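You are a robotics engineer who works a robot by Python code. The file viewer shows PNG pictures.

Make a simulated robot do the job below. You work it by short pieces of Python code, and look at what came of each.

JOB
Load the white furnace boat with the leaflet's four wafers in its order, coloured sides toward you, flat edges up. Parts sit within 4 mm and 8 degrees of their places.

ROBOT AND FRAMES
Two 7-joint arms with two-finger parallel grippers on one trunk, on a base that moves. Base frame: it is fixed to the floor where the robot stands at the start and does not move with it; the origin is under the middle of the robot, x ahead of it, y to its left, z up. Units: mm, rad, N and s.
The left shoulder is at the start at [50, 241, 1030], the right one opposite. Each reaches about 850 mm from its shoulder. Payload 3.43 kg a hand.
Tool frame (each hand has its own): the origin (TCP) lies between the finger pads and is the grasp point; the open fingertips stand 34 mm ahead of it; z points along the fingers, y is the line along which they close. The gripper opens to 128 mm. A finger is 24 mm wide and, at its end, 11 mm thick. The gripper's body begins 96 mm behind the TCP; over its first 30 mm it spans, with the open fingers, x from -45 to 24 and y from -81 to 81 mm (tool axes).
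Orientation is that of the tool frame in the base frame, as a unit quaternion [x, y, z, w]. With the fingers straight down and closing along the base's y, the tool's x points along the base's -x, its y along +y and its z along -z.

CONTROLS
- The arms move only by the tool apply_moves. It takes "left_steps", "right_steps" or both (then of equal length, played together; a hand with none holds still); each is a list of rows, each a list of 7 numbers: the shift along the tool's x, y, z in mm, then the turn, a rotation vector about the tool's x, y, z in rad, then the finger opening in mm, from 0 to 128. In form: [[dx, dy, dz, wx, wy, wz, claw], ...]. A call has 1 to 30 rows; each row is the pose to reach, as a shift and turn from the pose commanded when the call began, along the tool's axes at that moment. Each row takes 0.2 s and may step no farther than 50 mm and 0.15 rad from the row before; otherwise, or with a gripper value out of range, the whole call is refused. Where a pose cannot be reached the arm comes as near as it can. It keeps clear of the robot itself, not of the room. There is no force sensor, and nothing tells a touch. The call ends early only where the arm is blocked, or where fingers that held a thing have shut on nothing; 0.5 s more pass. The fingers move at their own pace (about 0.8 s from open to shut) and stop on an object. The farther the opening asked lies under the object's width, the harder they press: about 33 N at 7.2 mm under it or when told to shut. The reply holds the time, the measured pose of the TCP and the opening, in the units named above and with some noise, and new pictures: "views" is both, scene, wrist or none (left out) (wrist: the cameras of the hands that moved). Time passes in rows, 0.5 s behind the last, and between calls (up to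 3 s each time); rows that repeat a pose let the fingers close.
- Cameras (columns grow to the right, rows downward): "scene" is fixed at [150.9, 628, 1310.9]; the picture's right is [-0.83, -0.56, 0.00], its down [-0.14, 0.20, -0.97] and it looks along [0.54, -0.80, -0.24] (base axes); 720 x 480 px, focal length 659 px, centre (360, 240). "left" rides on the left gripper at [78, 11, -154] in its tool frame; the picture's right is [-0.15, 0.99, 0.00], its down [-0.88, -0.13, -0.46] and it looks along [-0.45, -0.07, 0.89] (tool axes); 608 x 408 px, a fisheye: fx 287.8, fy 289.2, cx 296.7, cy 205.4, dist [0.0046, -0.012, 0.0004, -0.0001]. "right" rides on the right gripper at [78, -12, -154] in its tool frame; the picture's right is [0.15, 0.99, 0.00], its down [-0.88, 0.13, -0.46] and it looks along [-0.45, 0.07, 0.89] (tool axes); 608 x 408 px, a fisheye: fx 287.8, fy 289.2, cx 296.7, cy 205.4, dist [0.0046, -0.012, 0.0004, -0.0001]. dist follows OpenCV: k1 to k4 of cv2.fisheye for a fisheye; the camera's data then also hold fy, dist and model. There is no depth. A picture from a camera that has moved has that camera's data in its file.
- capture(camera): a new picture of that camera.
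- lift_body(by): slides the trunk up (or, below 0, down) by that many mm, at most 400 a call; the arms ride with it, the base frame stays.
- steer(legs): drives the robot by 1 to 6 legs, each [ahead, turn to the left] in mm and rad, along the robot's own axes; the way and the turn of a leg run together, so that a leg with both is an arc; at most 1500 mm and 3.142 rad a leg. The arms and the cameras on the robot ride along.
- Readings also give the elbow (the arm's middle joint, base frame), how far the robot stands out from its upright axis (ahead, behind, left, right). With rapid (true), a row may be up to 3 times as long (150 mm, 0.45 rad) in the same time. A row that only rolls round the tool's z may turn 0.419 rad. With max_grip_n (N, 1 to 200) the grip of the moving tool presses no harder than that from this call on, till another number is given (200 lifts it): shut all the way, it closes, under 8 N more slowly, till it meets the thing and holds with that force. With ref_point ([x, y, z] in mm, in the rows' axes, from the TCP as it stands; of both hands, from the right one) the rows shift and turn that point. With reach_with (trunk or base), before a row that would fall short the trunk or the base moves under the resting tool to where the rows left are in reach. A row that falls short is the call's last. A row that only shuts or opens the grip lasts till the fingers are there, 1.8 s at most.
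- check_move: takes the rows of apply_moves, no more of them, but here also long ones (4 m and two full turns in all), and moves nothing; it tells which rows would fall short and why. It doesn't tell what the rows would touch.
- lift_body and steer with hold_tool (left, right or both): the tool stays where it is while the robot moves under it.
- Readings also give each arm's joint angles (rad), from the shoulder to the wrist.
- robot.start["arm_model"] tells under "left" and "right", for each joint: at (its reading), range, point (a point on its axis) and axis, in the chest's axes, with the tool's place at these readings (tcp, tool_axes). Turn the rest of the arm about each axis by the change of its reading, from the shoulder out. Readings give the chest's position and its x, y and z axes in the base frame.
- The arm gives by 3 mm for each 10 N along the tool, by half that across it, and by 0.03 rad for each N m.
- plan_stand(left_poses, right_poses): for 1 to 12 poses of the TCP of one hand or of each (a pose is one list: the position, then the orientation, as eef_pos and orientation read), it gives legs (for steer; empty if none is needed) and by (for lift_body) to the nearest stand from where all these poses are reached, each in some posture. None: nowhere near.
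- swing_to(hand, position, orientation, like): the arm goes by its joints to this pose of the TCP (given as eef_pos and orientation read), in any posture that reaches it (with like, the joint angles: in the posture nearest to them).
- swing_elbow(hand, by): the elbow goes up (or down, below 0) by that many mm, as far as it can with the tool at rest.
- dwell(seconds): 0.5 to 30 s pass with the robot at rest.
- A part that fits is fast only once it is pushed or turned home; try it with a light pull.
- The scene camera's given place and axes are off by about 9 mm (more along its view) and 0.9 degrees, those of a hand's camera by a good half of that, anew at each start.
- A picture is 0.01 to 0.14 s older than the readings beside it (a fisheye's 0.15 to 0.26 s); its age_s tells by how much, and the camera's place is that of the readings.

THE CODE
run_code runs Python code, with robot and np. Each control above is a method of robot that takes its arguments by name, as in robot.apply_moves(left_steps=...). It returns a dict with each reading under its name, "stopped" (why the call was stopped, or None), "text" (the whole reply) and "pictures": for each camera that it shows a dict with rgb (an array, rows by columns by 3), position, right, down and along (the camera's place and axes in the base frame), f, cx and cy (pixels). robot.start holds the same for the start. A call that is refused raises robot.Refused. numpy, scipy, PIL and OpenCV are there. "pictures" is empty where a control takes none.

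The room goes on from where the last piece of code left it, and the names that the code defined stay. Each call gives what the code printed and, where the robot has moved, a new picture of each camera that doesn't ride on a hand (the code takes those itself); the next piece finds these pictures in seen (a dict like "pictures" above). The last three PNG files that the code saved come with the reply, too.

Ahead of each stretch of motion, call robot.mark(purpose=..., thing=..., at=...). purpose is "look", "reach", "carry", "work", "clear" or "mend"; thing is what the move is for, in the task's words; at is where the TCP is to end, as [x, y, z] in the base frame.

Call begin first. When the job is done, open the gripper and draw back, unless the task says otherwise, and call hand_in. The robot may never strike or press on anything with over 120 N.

Request:
begin()

```text
The code runs in /workdir/runs/start0.
time: 0.0
left_eef_pos: [300.1, 57.4, 1203.3]
left_orientation: [0.0, 1.0, -0.001, 0.0]
left_width: 128.0
left_joint angles: [2.635, 0.262, -1.637, 1.281, -0.583, 2.011, -1.92]
left_elbow: [197.3, 301.6, 1293.6]
right_eef_pos: [251.5, -171.1, 1178.5]
right_orientation: [0.0, 1.0, 0.0, 0.0]
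right_width: 127.8
right_joint angles: [2.786, 0.648, -1.744, 1.663, -0.51, 2.011, -1.957]
right_elbow: [146.2, -413.7, 1273.1]
trunk travel left (down, up): [-201.0, 200.0]
robot x, y, heading: [-2.1, 2.5, -0.005]
stands out: [345.0, 280.0, 365.0, 478.0]
chest position: [-1.0, 1.2, 1030.1]
chest axes: [[1.0, 0.0, 0.0], [0.0, 1.0, 0.0], [0.0, 0.0, 1.0]]
at 0 s; pictures: scene
```

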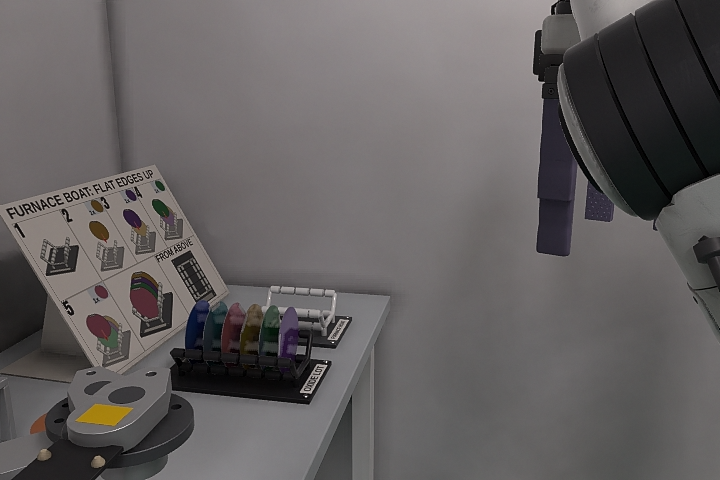

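```python
from PIL import Image
import cv2
print(robot.start.keys())
for k,v in robot.start.items():
    if k not in('pictures','text'): print(k,v)
P={}
for c in ['scene','left','right']:
    r=robot.capture(camera=c)
    p=r['pictures'][c]; P[c]=p
    print(c,{k:v for k,v in p.items() if k!='rgb'})
im=Image.fromarray(P['scene']['rgb']).crop((0,150,400,430)).resize((1600,1120),Image.LANCZOS); im.save('s.png')
Image.fromarray(P['left']['rgb']).resize((1216,816),Image.LANCZOS).save('l.png')
Image.fromarray(P['right']['rgb']).resize((1216,816),Image.LANCZOS).save('r.png')
```

```text
dict_keys(['stopped', 'text', 'time', 'left_eef_pos', 'left_orientation', 'left_width', 'left_joint angles', 'left_elbow', 'right_eef_pos', 'right_orientation', 'right_width', 'right_joint angles', 'right_elbow', 'trunk travel left (down, up)', 'robot x, y, heading', 'stands out', 'chest position', 'chest axes', 'pictures', 'arm_model'])
stopped None
time 0.0
left_eef_pos [300.1, 57.4, 1203.3]
left_orientation [0.0, 1.0, -0.001, 0.0]
left_width 128.0
left_joint angles [2.635, 0.262, -1.637, 1.281, -0.583, 2.011, -1.92]
left_elbow [197.3, 301.6, 1293.6]
right_eef_pos [251.5, -171.1, 1178.5]
right_orientation [0.0, 1.0, 0.0, 0.0]
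right_width 127.8
right_joint angles [2.786, 0.648, -1.744, 1.663, -0.51, 2.011, -1.957]
right_elbow [146.2, -413.7, 1273.1]
trunk travel left (down, up) [-201.0, 200.0]
robot x, y, heading [-2.1, 2.5, -0.005]
stands out [345.0, 280.0, 365.0, 478.0]
chest position [-1.0, 1.2, 1030.1]
chest axes [[1.0, 0.0, 0.0], [0.0, 1.0, 0.0], [0.0, 0.0, 1.0]]
arm_model {'left': {'at': [2.63562, 0.2611, -1.63799, 1.28125, -0.58364, 2.00992, -1.91934], 'range': [[-1.15192, 2.96706], [-0.40143, 2.56563], [-2.56563, 2.56563], [0.03491, 2.51327], [-2.86234, 2.86234], [-2.00713, 2.00713], [-3.00197, 3.00197]], 'point': [[50.0, 176.7, 0.0], [50.0, 241.1, 0.0], [93.6, 265.2, 78.6], [198.8, 301.9, 265.8], [236.5, 230.7, 321.8], [299.6, 57.3, 408.7], [299.6, 57.3, 353.7]], 'axis': [[0.0, -1.0, 0.0], [-0.8747, 0.0, 0.4847], [-0.4683, -0.2581, -0.845], [0.8643, 0.0648, -0.4988], [-0.3096, 0.8501, -0.4259], [0.9397, 0.342, -0.0003], [0.0, 0.0009, 1.0]], 'slides': [False, False, False, False, False, False, False], 'tcp': [299.6, 57.1, 172.7], 'tool_axes': [[-1.0, -0.0005, 0.0], [-0.0005, 1.0, -0.0009], [0.0, -0.0009, -1.0]]}, 'right': {'at': [2.78467, 0.64699, -1.74323, 1.66365, -0.50894, 2.00992, -1.95686], 'range': [[-1.15192, 2.96706], [-0.40143, 2.56563], [-2.56563, 2.56563], [0.03491, 2.51327], [-2.86234, 2.86234], [-2.00713, 2.00713], [-3.00197, 3.00197]], 'point': [[50.0, -176.8, 0.0], [50.0, -241.2, 0.0], [75.9, -297.2, 69.5], [143.8, -412.3, 241.7], [182.7, -342.4, 298.3], [252.2, -171.3, 385.0], [252.2, -171.3, 330.0]], 'axis': [[0.0, -1.0, 0.0], [0.937, 0.0, -0.3493], [0.2787, -0.6029, 0.7476], [-0.887, 0.1368, 0.441], [0.3407, 0.8386, 0.4251], [-0.9264, 0.3765, 0.0], [0.0, -0.0001, -1.0]], 'slides': [False, False, False, False, False, False, False], 'tcp': [252.2, -171.3, 149.0], 'tool_axes':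 [[-1.0, -0.0001, 0.0], [-0.0001, 1.0, -0.0001], [0.0, -0.0001, -1.0]]}}
scene {'position': array([ 150.9,  628. , 1310.9]), 'right': array([-0.8278, -0.5611,  0.    ]), 'down': array([-0.1356,  0.2001, -0.9704]), 'along': array([ 0.5444, -0.8032, -0.2417]), 'f': 659.4, 'cx': 360.0, 'cy': 240.0, 'age_s': 0.055}
left {'position': array([ 220.9,   68.3, 1355. ]), 'right': array([ 1.475e-01,  9.891e-01, -1.000e-04]), 'down': array([ 0.8798, -0.1312,  0.4568]), 'along': array([ 0.4519, -0.0675, -0.8896]), 'f': 287.8, 'cx': 296.7, 'cy': 205.4, 'fy': 289.2, 'dist': array([ 0.0046, -0.012 ,  0.0004, -0.0001]), 'model': 'fisheye', 'age_s': 0.201}
right {'position': array([ 174.2, -182.7, 1333. ]), 'right': array([-1.461e-01,  9.893e-01,  1.000e-04]), 'down': array([0.8812, 0.1301, 0.4544]), 'along': array([ 0.4495,  0.0665, -0.8908]), 'f': 287.8, 'cx': 296.7, 'cy': 205.4, 'fy': 289.2, 'dist': array([ 0.0046, -0.012 ,  0.0004, -0.0001]), 'model': 'fisheye', 'age_s': 0.219}
at 0 s; pictures: s.png, l.png, r.png
```

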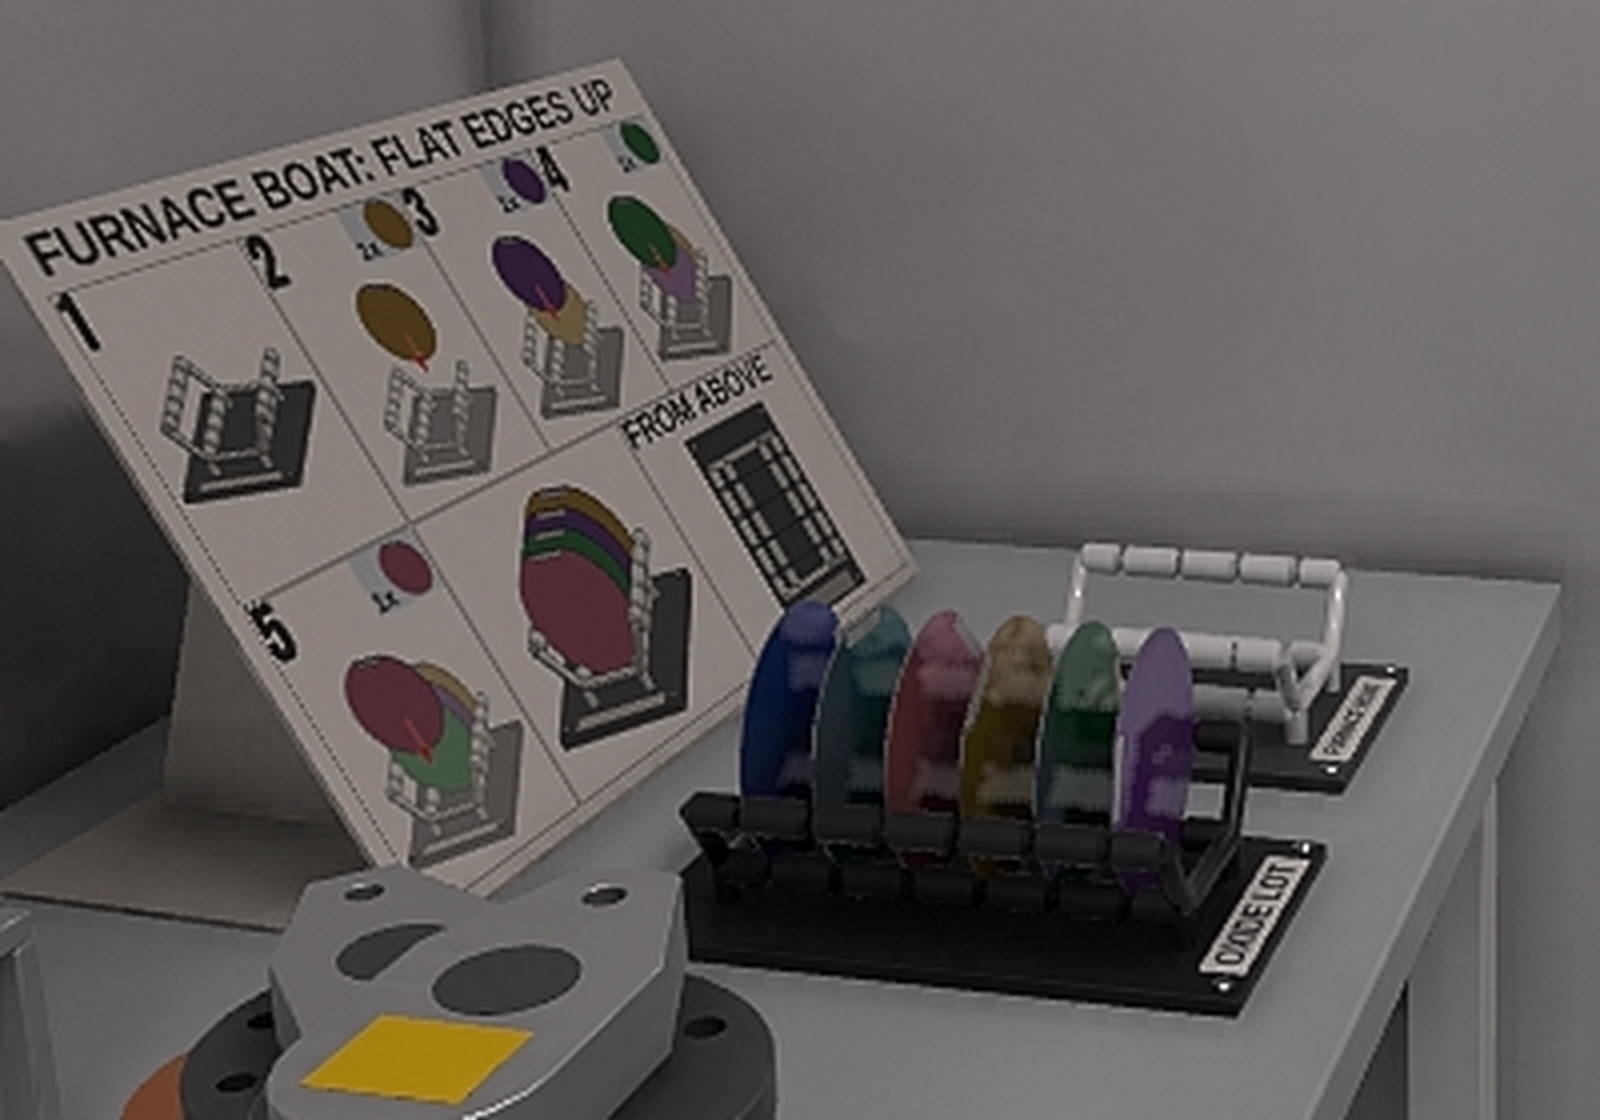

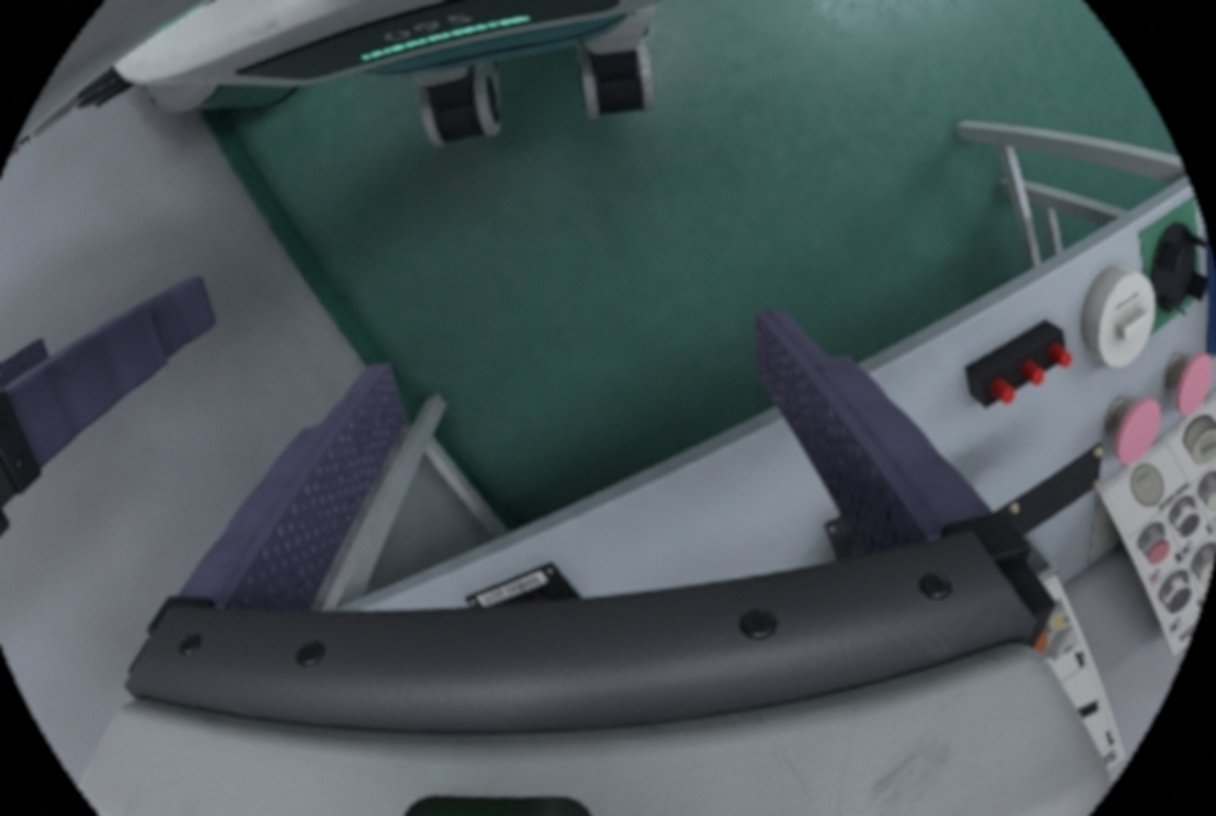

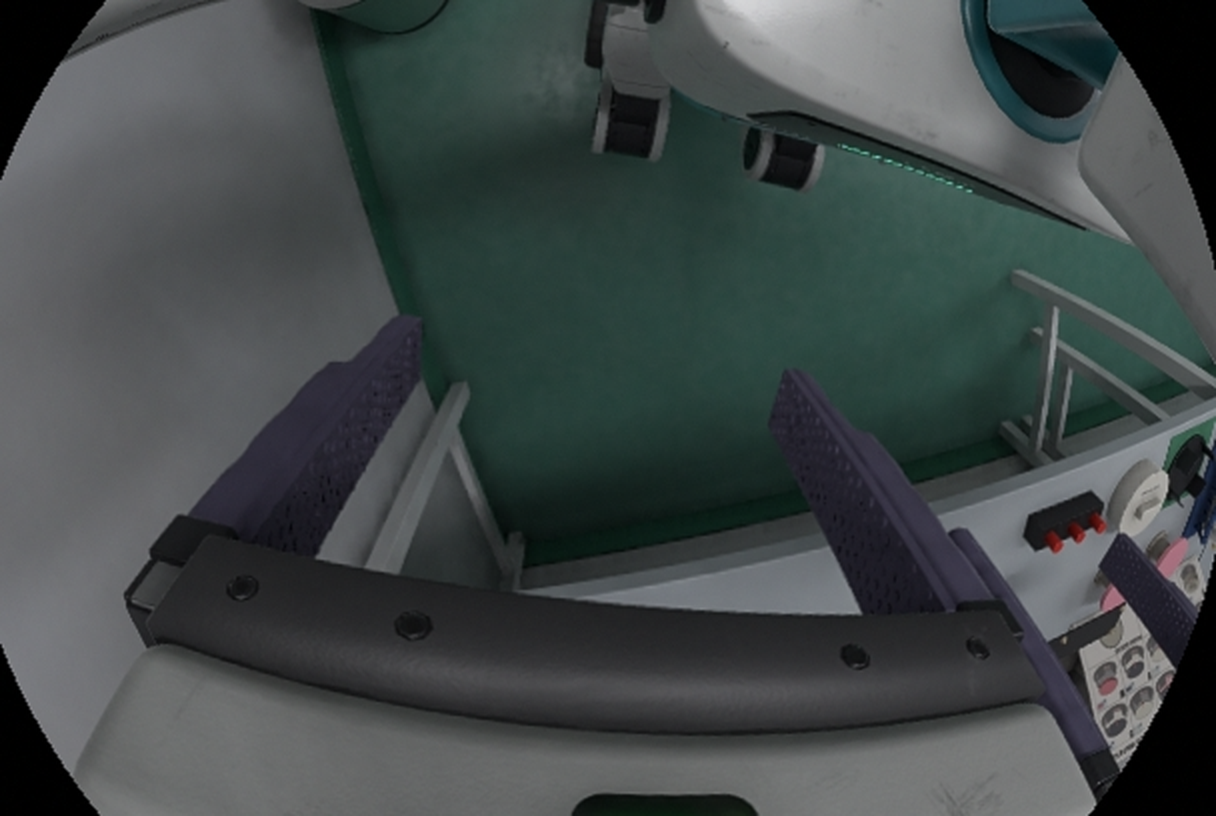

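```python
from scipy.spatial.transform import Rotation as Rot
def avg(c,n=12):
    ims=[];ps=[]
    for i in range(n):
        p=robot.capture(camera=c)['pictures'][c]; ims.append(p['rgb'].astype(np.float32)); ps.append(p)
    q=dict(ps[-1]); q['rgb']=np.mean(ims,0)
    for k in ['position','right','down','along']: q[k]=np.mean([p[k] for p in ps],0)
    return q
def show(p,box,s,fn,gain=1.0,gamma=1.0,grid=0,marks=None,lines=None):
    a=np.clip(255*(np.clip(p['rgb']*gain,0,255)/255.)**gamma,0,255).astype(np.uint8)
    x0,y0,x1,y1=box
    im=np.array(Image.fromarray(a).crop(box).resize((int((x1-x0)*s),int((y1-y0)*s)),Image.BICUBIC))
    f=lambda u,v:(int(round((u-x0+.5)*s-.5)),int(round((v-y0+.5)*s-.5)))
    if grid:
        for x in range((x0//grid+1)*grid,x1,grid):
            X=f(x,0)[0]; cv2.line(im,(X,0),(X,12),(255,255,0),1); cv2.putText(im,str(x),(X-14,26),0,0.45,(255,255,0),1)
            for y in range((y0//grid+1)*grid,y1,grid): cv2.circle(im,f(x,y),1,(255,255,0),-1)
        for y in range((y0//grid+1)*grid,y1,grid):
            Y=f(0,y)[1]; cv2.line(im,(0,Y),(12,Y),(255,255,0),1); cv2.putText(im,str(y),(14,Y+4),0,0.45,(255,255,0),1)
    if marks is not None:
        for m in marks: cv2.drawMarker(im,f(*m),(255,0,0),cv2.MARKER_CROSS,10,1)
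    if lines is not None:
        for L in lines:
            cv2.polylines(im,[np.array([f(*m) for m in L],np.int32)],False,(0,255,255),1,cv2.LINE_AA)
    Image.fromarray(im).save(fn)
def ray(p,u,v):
    x=(u-p['cx'])/p['f']; y=(v-p['cy'])/p.get('fy',p['f'])
    if p.get('model')=='fisheye':
        td=np.hypot(x,y); k=p['dist']; t=td
        for _ in range(10): t=td/(1+k[0]*t**2+k[1]*t**4+k[2]*t**6+k[3]*t**8)
        s=np.sin(t)/max(td,1e-9); d=np.array([x*s,y*s,np.cos(t)])
    else: d=np.array([x,y,1.])
    w=d[0]*p['right']+d[1]*p['down']+d[2]*p['along']
    return w/np.linalg.norm(w)
def proj(p,X):
    X=np.atleast_2d(X)-p['position']
    x=X@p['right'];y=X@p['down'];z=X@p['along']
    if p.get('model')=='fisheye':
        r=np.hypot(x,y); t=np.arctan2(r,z);k=p['dist']
        s=t*(1+k[0]*t**2+k[1]*t**4+k[2]*t**6+k[3]*t**8)/np.maximum(r,1e-9)
    else: s=1/z
    return np.c_[p['cx']+p['f']*x*s,p['cy']+p.get('fy',p['f'])*y*s]
def onz(p,u,v,z):
    d=ray(p,u,v); return p['position']+d*(z-p['position'][2])/d[2]
def tri(obs):
    A=np.zeros((3,3));b=np.zeros(3)
    for p,u,v in obs:
        d=ray(p,u,v);M=np.eye(3)-np.outer(d,d);A+=M;b+=M@p['position']
    X=np.linalg.solve(A,b)
    return X,[np.linalg.norm(np.cross(X-p['position'],ray(p,u,v))) for p,u,v in obs]
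np.set_printoptions(precision=3,suppress=True,linewidth=160)
S0=avg('scene',24);L0=avg('left');R0=avg('right')
show(S0,(160,275,360,415),7,'s.png',gain=1.5,gamma=0.8,grid=10)
show(S0,(0,155,240,385),5,'s2.png',gain=1.5,gamma=1)
show(L0,(200,250,340,330),8,'l.png',gain=1.3,grid=10)
```

```text
at 0 s; pictures: s.png, s2.png, l.png
```

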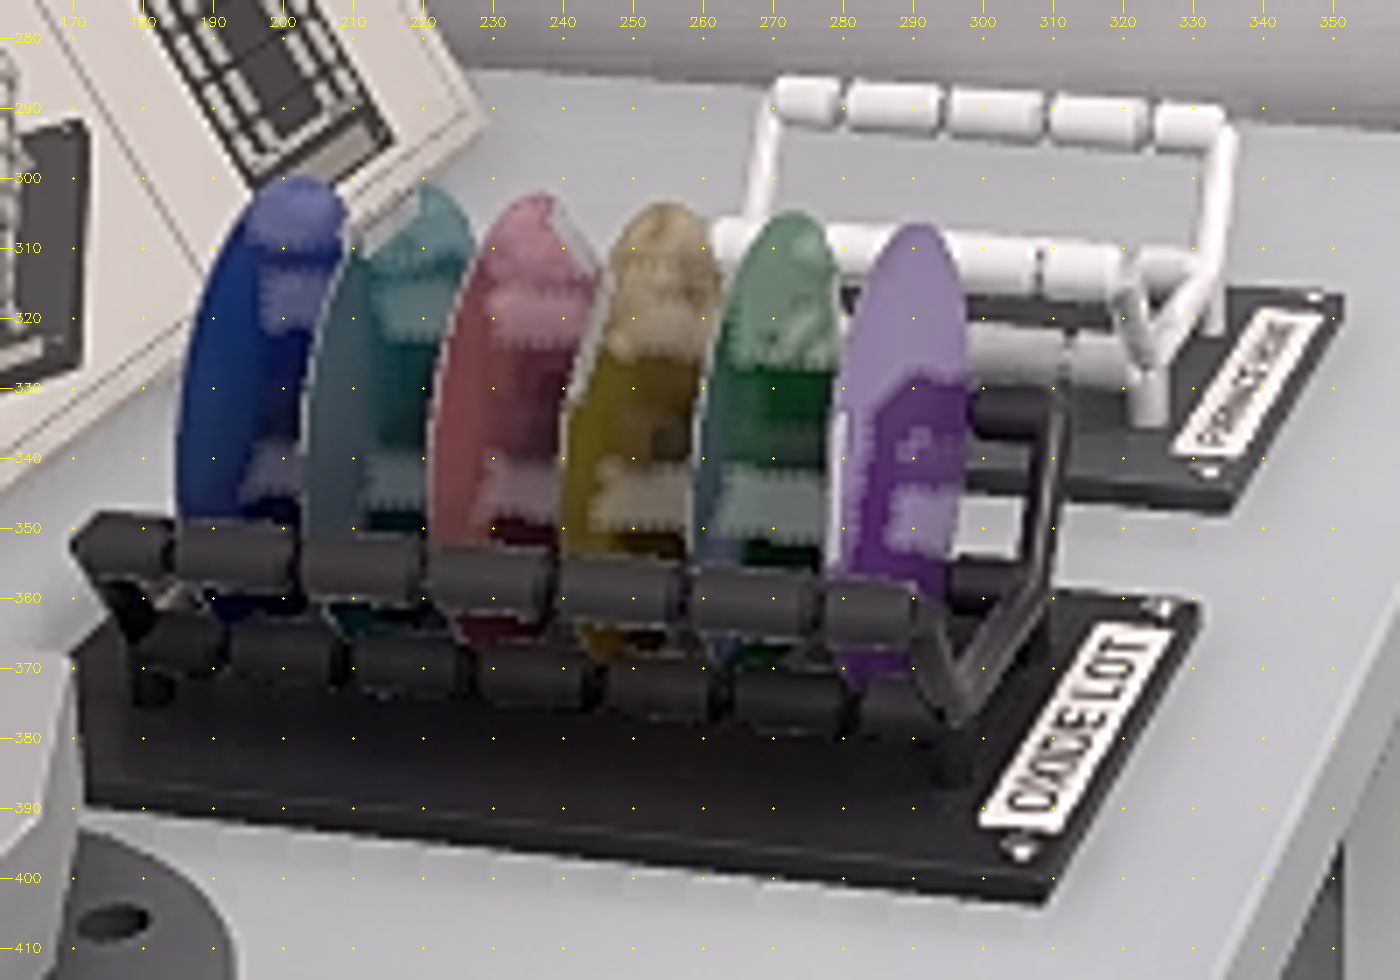

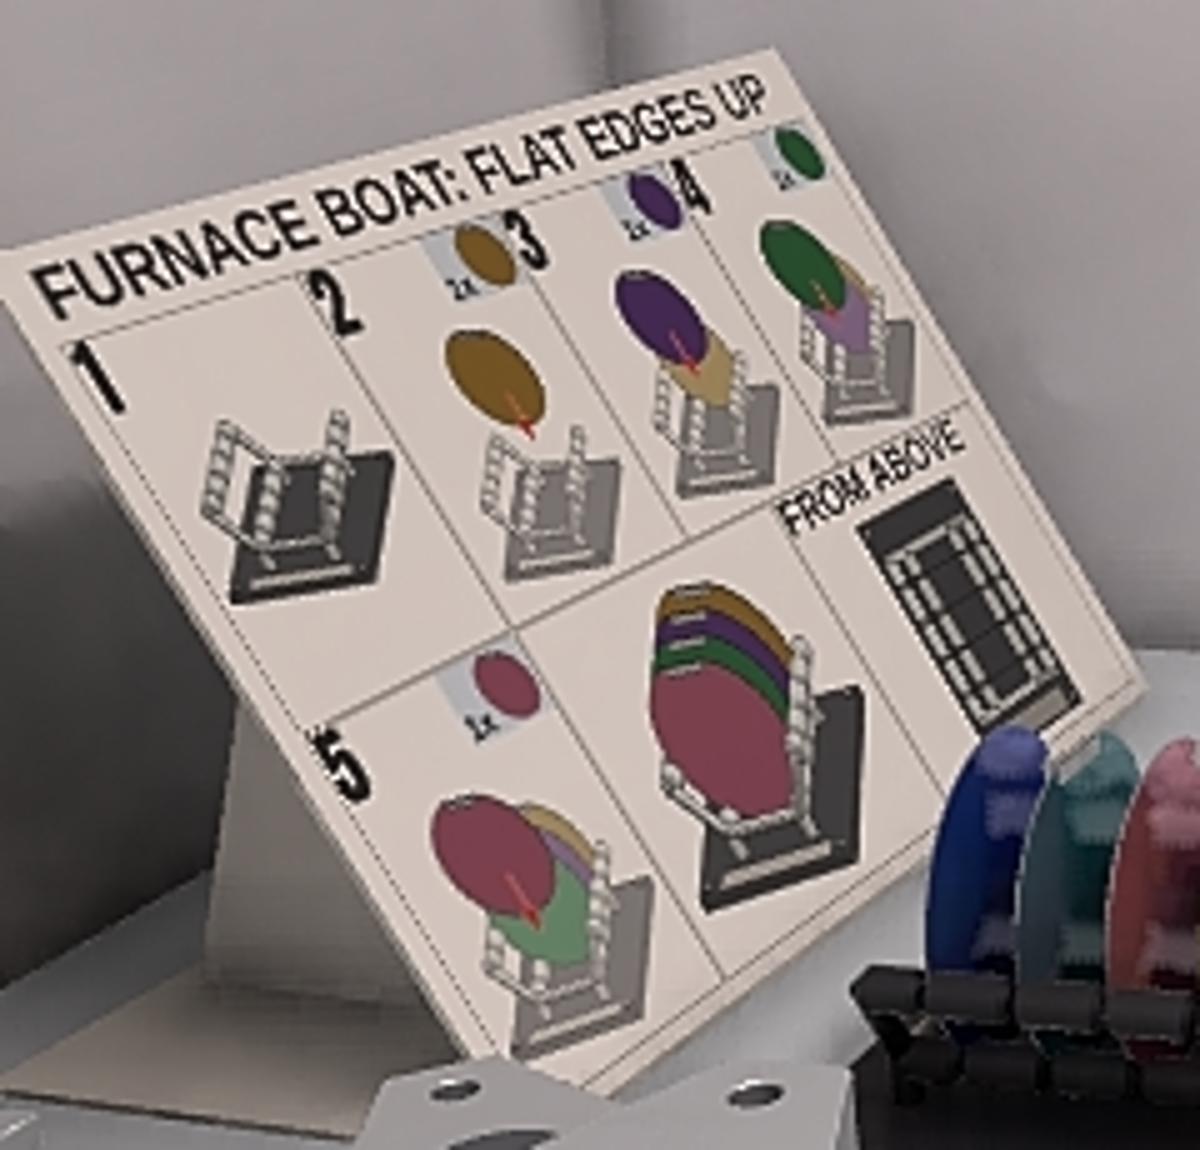

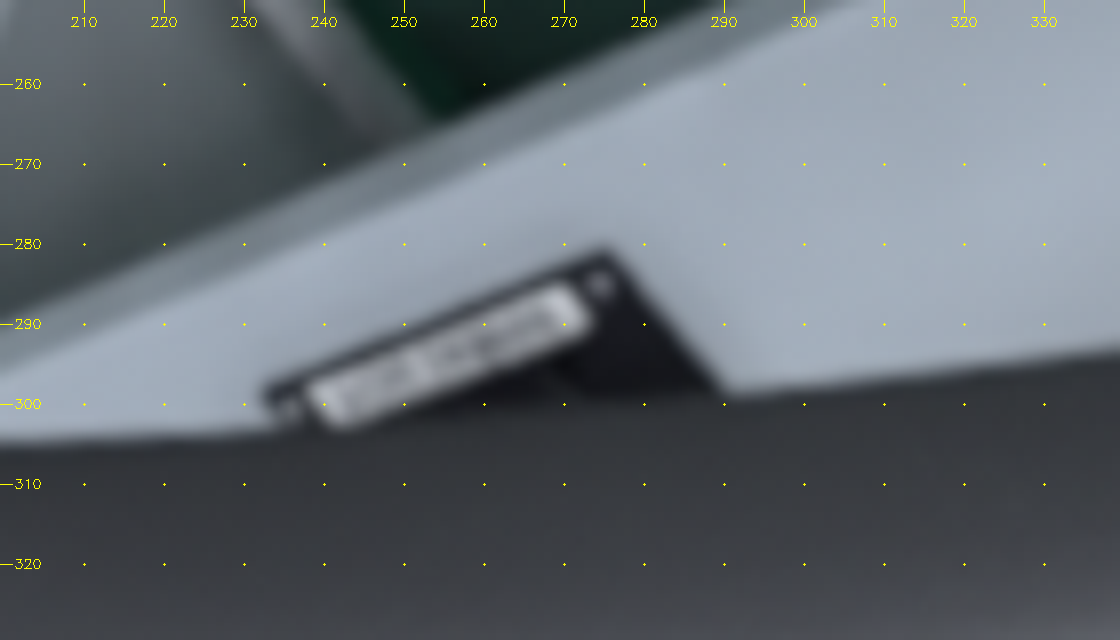

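```python
for nm,a,b in [('oxide',(305.3,395.8),(325.8,361.3)),('boat',(332.4,341.6),(347.3,316.8))]:
    print(nm,tri([(S0,*a),(L0,274.5,284.9)]),tri([(S0,*b),(L0,235.8,300.5)]))
show(L0,(0,0,608,408),2.4,'l.png',gain=1.3,grid=20)
show(R0,(0,0,608,408),2.4,'r.png',gain=1.3,grid=20)
show(S0,(0,0,720,480),2,'s.png',gain=1.4,grid=20)
```

```text
oxide (array([695.014, -52.066, 852.231]), [np.float64(14.200487931211889), np.float64(14.20048793121156)]) (array([ 740.033, -162.504,  852.147]), [np.float64(15.527497152406177), np.float64(15.52749715240591)])
boat (array([614.554, -25.363, 956.941]), [np.float64(25.290840113045448), np.float64(25.290840113045668)]) (array([ 653.576, -115.808,  954.188]), [np.float64(26.354260713426314), np.float64(26.35426071342613)])
at 0 s; pictures: l.png, r.png, s.png
```

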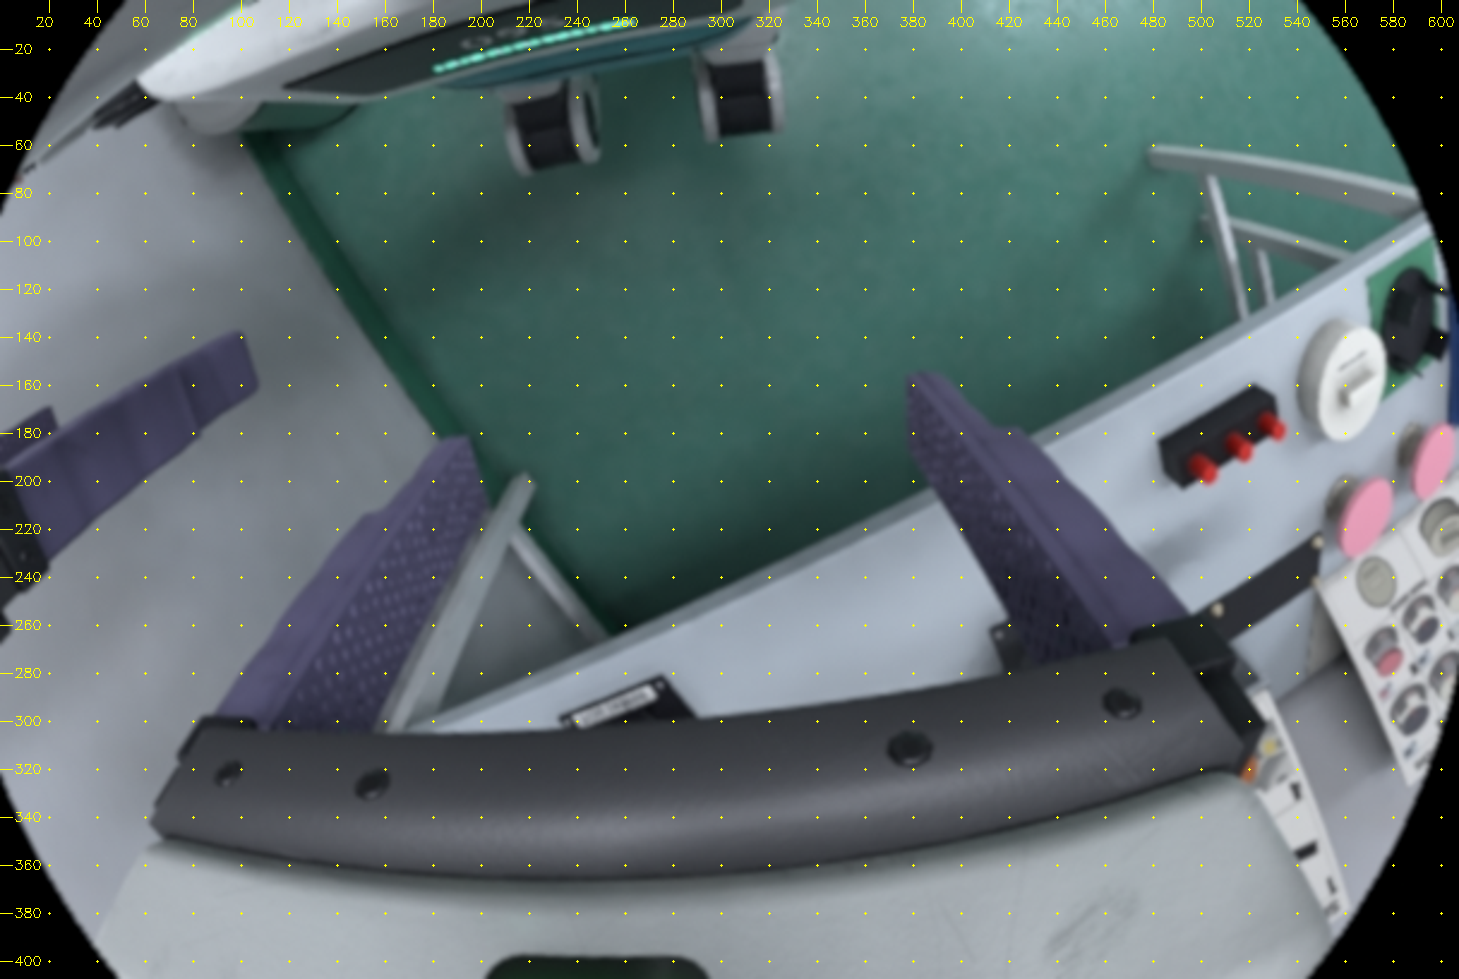

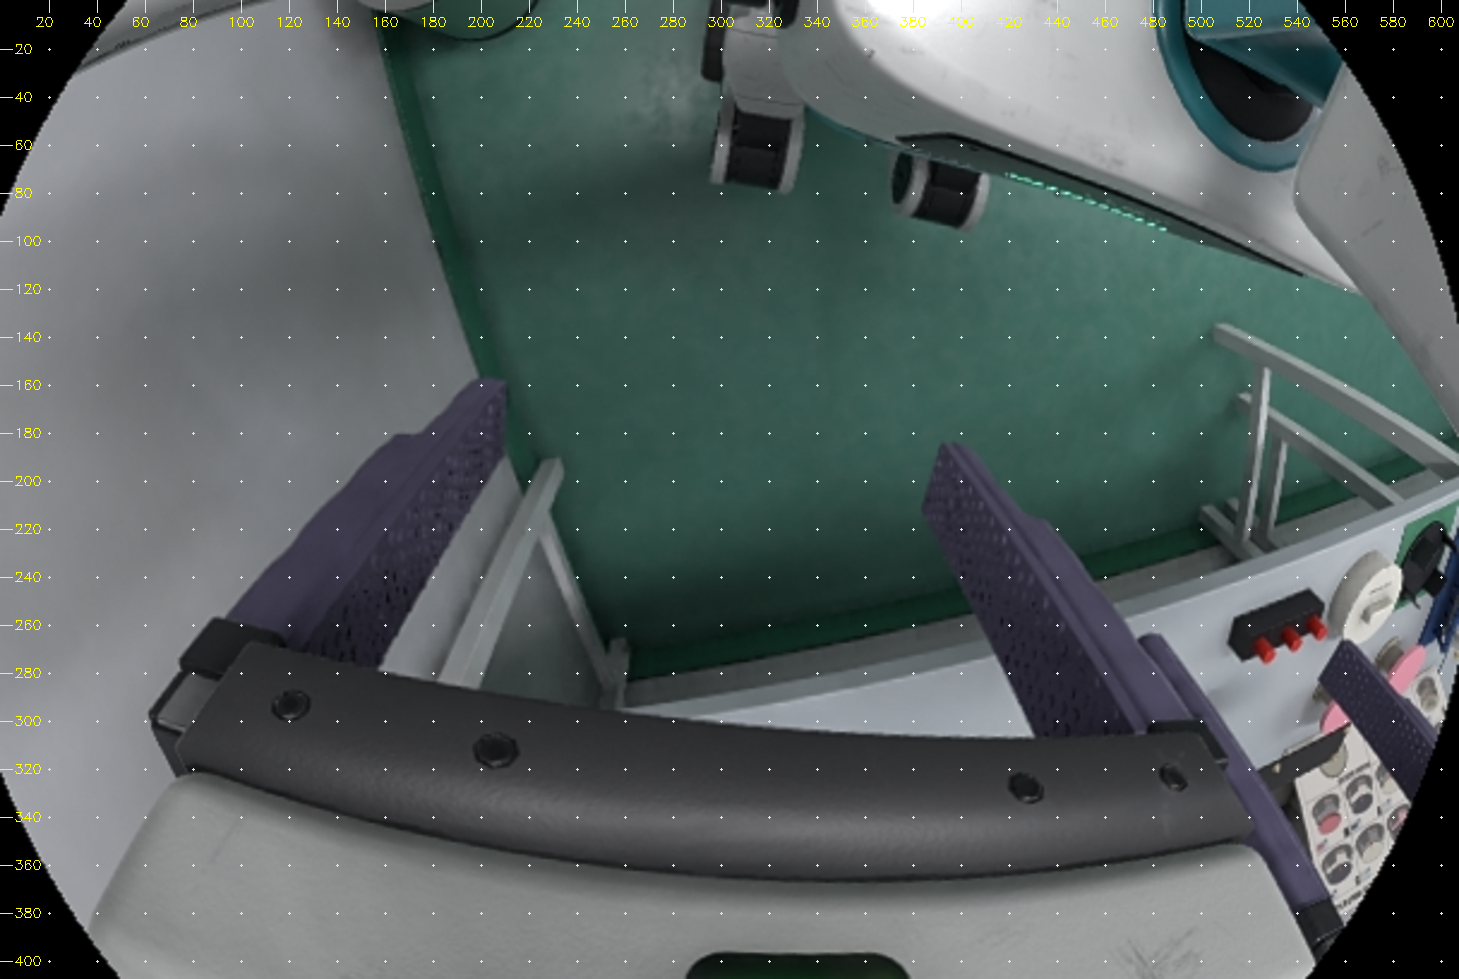

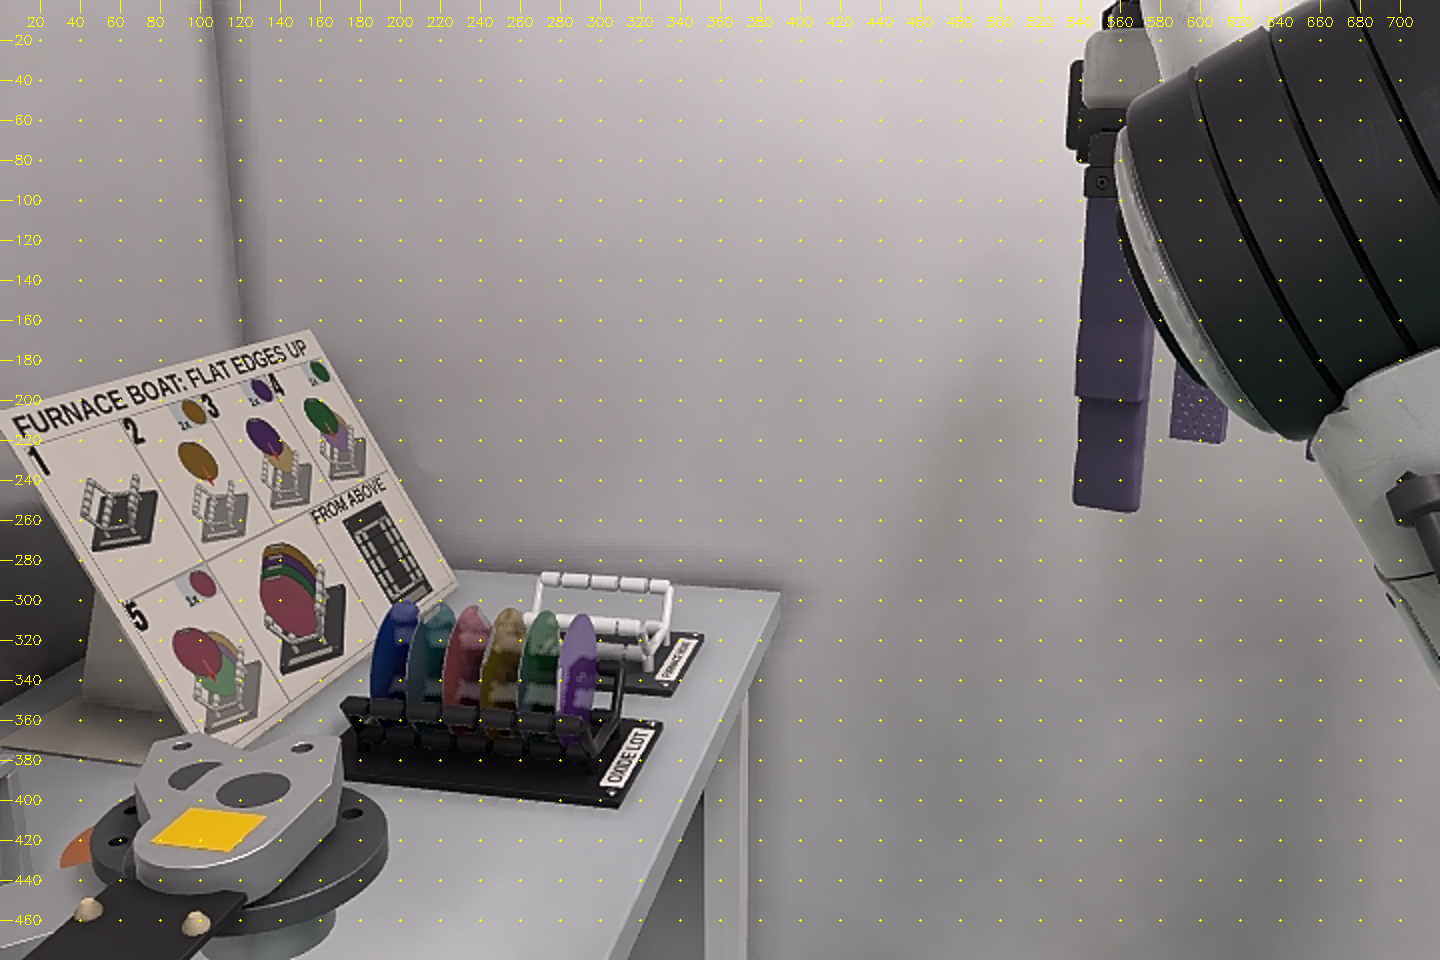

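```python
print(tri([(L0,502,197),(R0,528,272)]),tri([(L0,532,179),(R0,549,263)]))
print('leg',tri([(L0,217,197),(R0,229,191)]), onz(L0,217,197,0),onz(R0,229,191,0))
print('leg2',tri([(L0,479,64),(R0,507,138)]), onz(L0,479,64,0),onz(R0,507,138,0))
for z in [820,840,860,880]:
    print(z)
    print(' L',[onz(L0,*q,z)[:2].round() for q in [(200,296),(300,253),(460,181),(540,127)]])
    print(' R',[onz(R0,*q,z)[:2].round() for q in [(290,298),(400,277),(500,243),(560,223)]])
    print(' S',[onz(S0,*q,z)[:2].round() for q in [(390,296),(350,381),(304,479),(230,285)]])
    print(' screws L',onz(L0,274.5,284.9,z+8).round(),onz(L0,235.8,300.5,z+8).round())
    print(' screws S',[onz(S0,*q,z+8)[:2].round() for q in [(305.3,395.8),(325.8,361.3),(332.4,341.6),(347.3,316.8)]])
print('wall',[onz(R0,*q,0).round() for q in [(160,20),(198,155)]],[onz(L0,*q,0).round() for q in [(100,58),(182,180)]])
```

```text
(array([476.56 , 439.884, 931.083]), [np.float64(0.988309982877504), np.float64(0.9883099828776329)]) (array([453.136, 533.429, 920.644]), [np.float64(0.06489318805025177), np.float64(0.06489318805036912)])
leg (array([ 774.6  , -425.444,   69.446]), [np.float64(7.164155413112538), np.float64(7.164155413112585)]) [ 796.614 -448.862    0.   ] [ 815.699 -441.39     0.   ]
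leg2 (array([240.343, 940.119, 108.479]), [np.float64(1.3659717992361127), np.float64(1.3659717992360125)]) [ 240.588 1016.378    0.   ] [ 247.646 1039.162    0.   ]
820
 L [array([ 727., -273.]), array([615.,  17.]), array([486., 399.]), array([369., 646.])]
 R [array([ 691., -123.]), array([591., 137.]), array([465., 405.]), array([376., 647.])]
 S [array([ 901., -601.]), array([ 728., -194.]), array([619.,  63.]), array([1264., -454.])]
 screws L [698. -58. 828.] [ 743. -172.  828.]
 screws S [array([747., -99.]), array([ 797., -219.]), array([ 840., -296.]), array([ 892., -419.])]
840
 L [array([ 708., -260.]), array([600.,  19.]), array([476., 387.]), array([363., 625.])]
 R [array([ 671., -126.]), array([575., 124.]), array([453., 382.]), array([368., 615.])]
 S [array([ 870., -551.]), array([ 704., -160.]), array([600.,  86.]), array([1219., -410.])]
 screws L [680. -54. 848.] [ 723. -163.  848.]
 screws S [array([722., -69.]), array([ 770., -184.]), array([ 811., -258.]), array([ 862., -376.])]
860
 L [array([ 689., -248.]), array([586.,  21.]), array([466., 374.]), array([358., 603.])]
 R [array([ 650., -128.]), array([559., 112.]), array([442., 359.]), array([360., 583.])]
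 S [array([ 840., -501.]), array([ 681., -127.]), array([581., 109.]), array([1174., -366.])]
 screws L [662. -49. 868.] [ 703. -154.  868.]
 screws S [array([697., -39.]), array([ 744., -149.]), array([ 783., -220.]), array([ 831., -332.])]
880
 L [array([ 670., -235.]), array([571.,  23.]), array([456., 362.]), array([352., 581.])]
 R [array([ 630., -130.]), array([542., 100.]), array([431., 337.]), array([352., 550.])]
 S [array([ 809., -451.]), array([657., -93.]), array([562., 132.]), array([1128., -322.])]
 screws L [644. -44. 888.] [ 683. -145.  888.]
 screws S [array([673.,  -9.]), array([ 717., -114.]), array([ 754., -182.]), array([ 800., -289.])]
wall [array([ -25., -863.,    0.]), array([ 640., -613.,    0.])] [array([-104., -933.,    0.]), array([ 668., -619.,    0.])]
at 0 s; pictures: none, as the robot has not moved
```

```python
from scipy.optimize import least_squares
AM=robot.start['arm_model']
def fk(h,q):
    m=AM[h];R=np.eye(3);t=np.zeros(3);pts=[]
    for i in range(7):
        a=np.array(m['axis'][i]);a/=np.linalg.norm(a);p=np.array(m['point'][i])
        pts.append(R@p+t)
        Ri=Rot.from_rotvec(a*(q[i]-m['at'][i])).as_matrix()
        t=t+R@(p-Ri@p);R=R@Ri
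    return R@np.array(m['tcp'])+t,R@np.array(m['tool_axes']).T,np.array(pts)
H=np.radians(21.8)
def uv(X): 
    X=np.array(X,float);return np.array([X[0]*np.cos(H)+X[1]*np.sin(H),-X[0]*np.sin(H)+X[1]*np.cos(H),*X[2:]])
for z in (860,875):
  print('z',z)
  for nm,q,dz in [('screw',(305.3,395.8),8),('screw',(325.8,361.3),8),('bscrew',(332.4,341.6),8),('bscrew',(347.3,316.8),8),('corner',(390,296),0),('leaflet BR',(229,292),0),('leaflet mid',(125,371),0),('stand',(135,470),60),('yellow',(104,414),130)]:
    print(nm,uv(onz(S0,*q,z+dz)).round())
print(uv(onz(L0,416,264,870)),uv(tri([(L0,528,311),(S0,104,414)])[0]),tri([(L0,528,311),(S0,104,414)])[1])
print(uv(tri([(L0,507,253),(R0,536,315)])[0]))
r=robot.check_move(right_steps=[[-200,0,100,0,0,1.57,20]]);print(r)
```

```text
z 860
screw [ 633. -295.  868.]
screw [ 635. -415.  868.]
bscrew [ 645. -495.  868.]
bscrew [ 648. -617.  868.]
corner [ 594. -777.  860.]
leaflet BR [ 936. -730.  860.]
leaflet mid [ 939. -329.  860.]
stand [725.  -7. 920.]
yellow [743.  10. 990.]
z 875
screw [ 624. -267.  883.]
screw [ 626. -383.  883.]
bscrew [ 636. -460.  883.]
bscrew [ 639. -578.  883.]
corner [ 586. -734.  875.]
leaflet BR [ 917. -688.  875.]
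leaflet mid [ 920. -301.  875.]
stand [712.  13. 935.]
yellow [ 725.   34. 1005.]
[713.831  16.48  870.   ] [ 652.863  152.283 1111.317] [np.float64(33.90996328584438), np.float64(33.909963285844185)]
[ 578.59   144.519 1074.883]
{'stopped': None, 'text': 'every row is in reach', 'every row is in reach': '', 'pictures': {}}
at 0 s; pictures: scene
```

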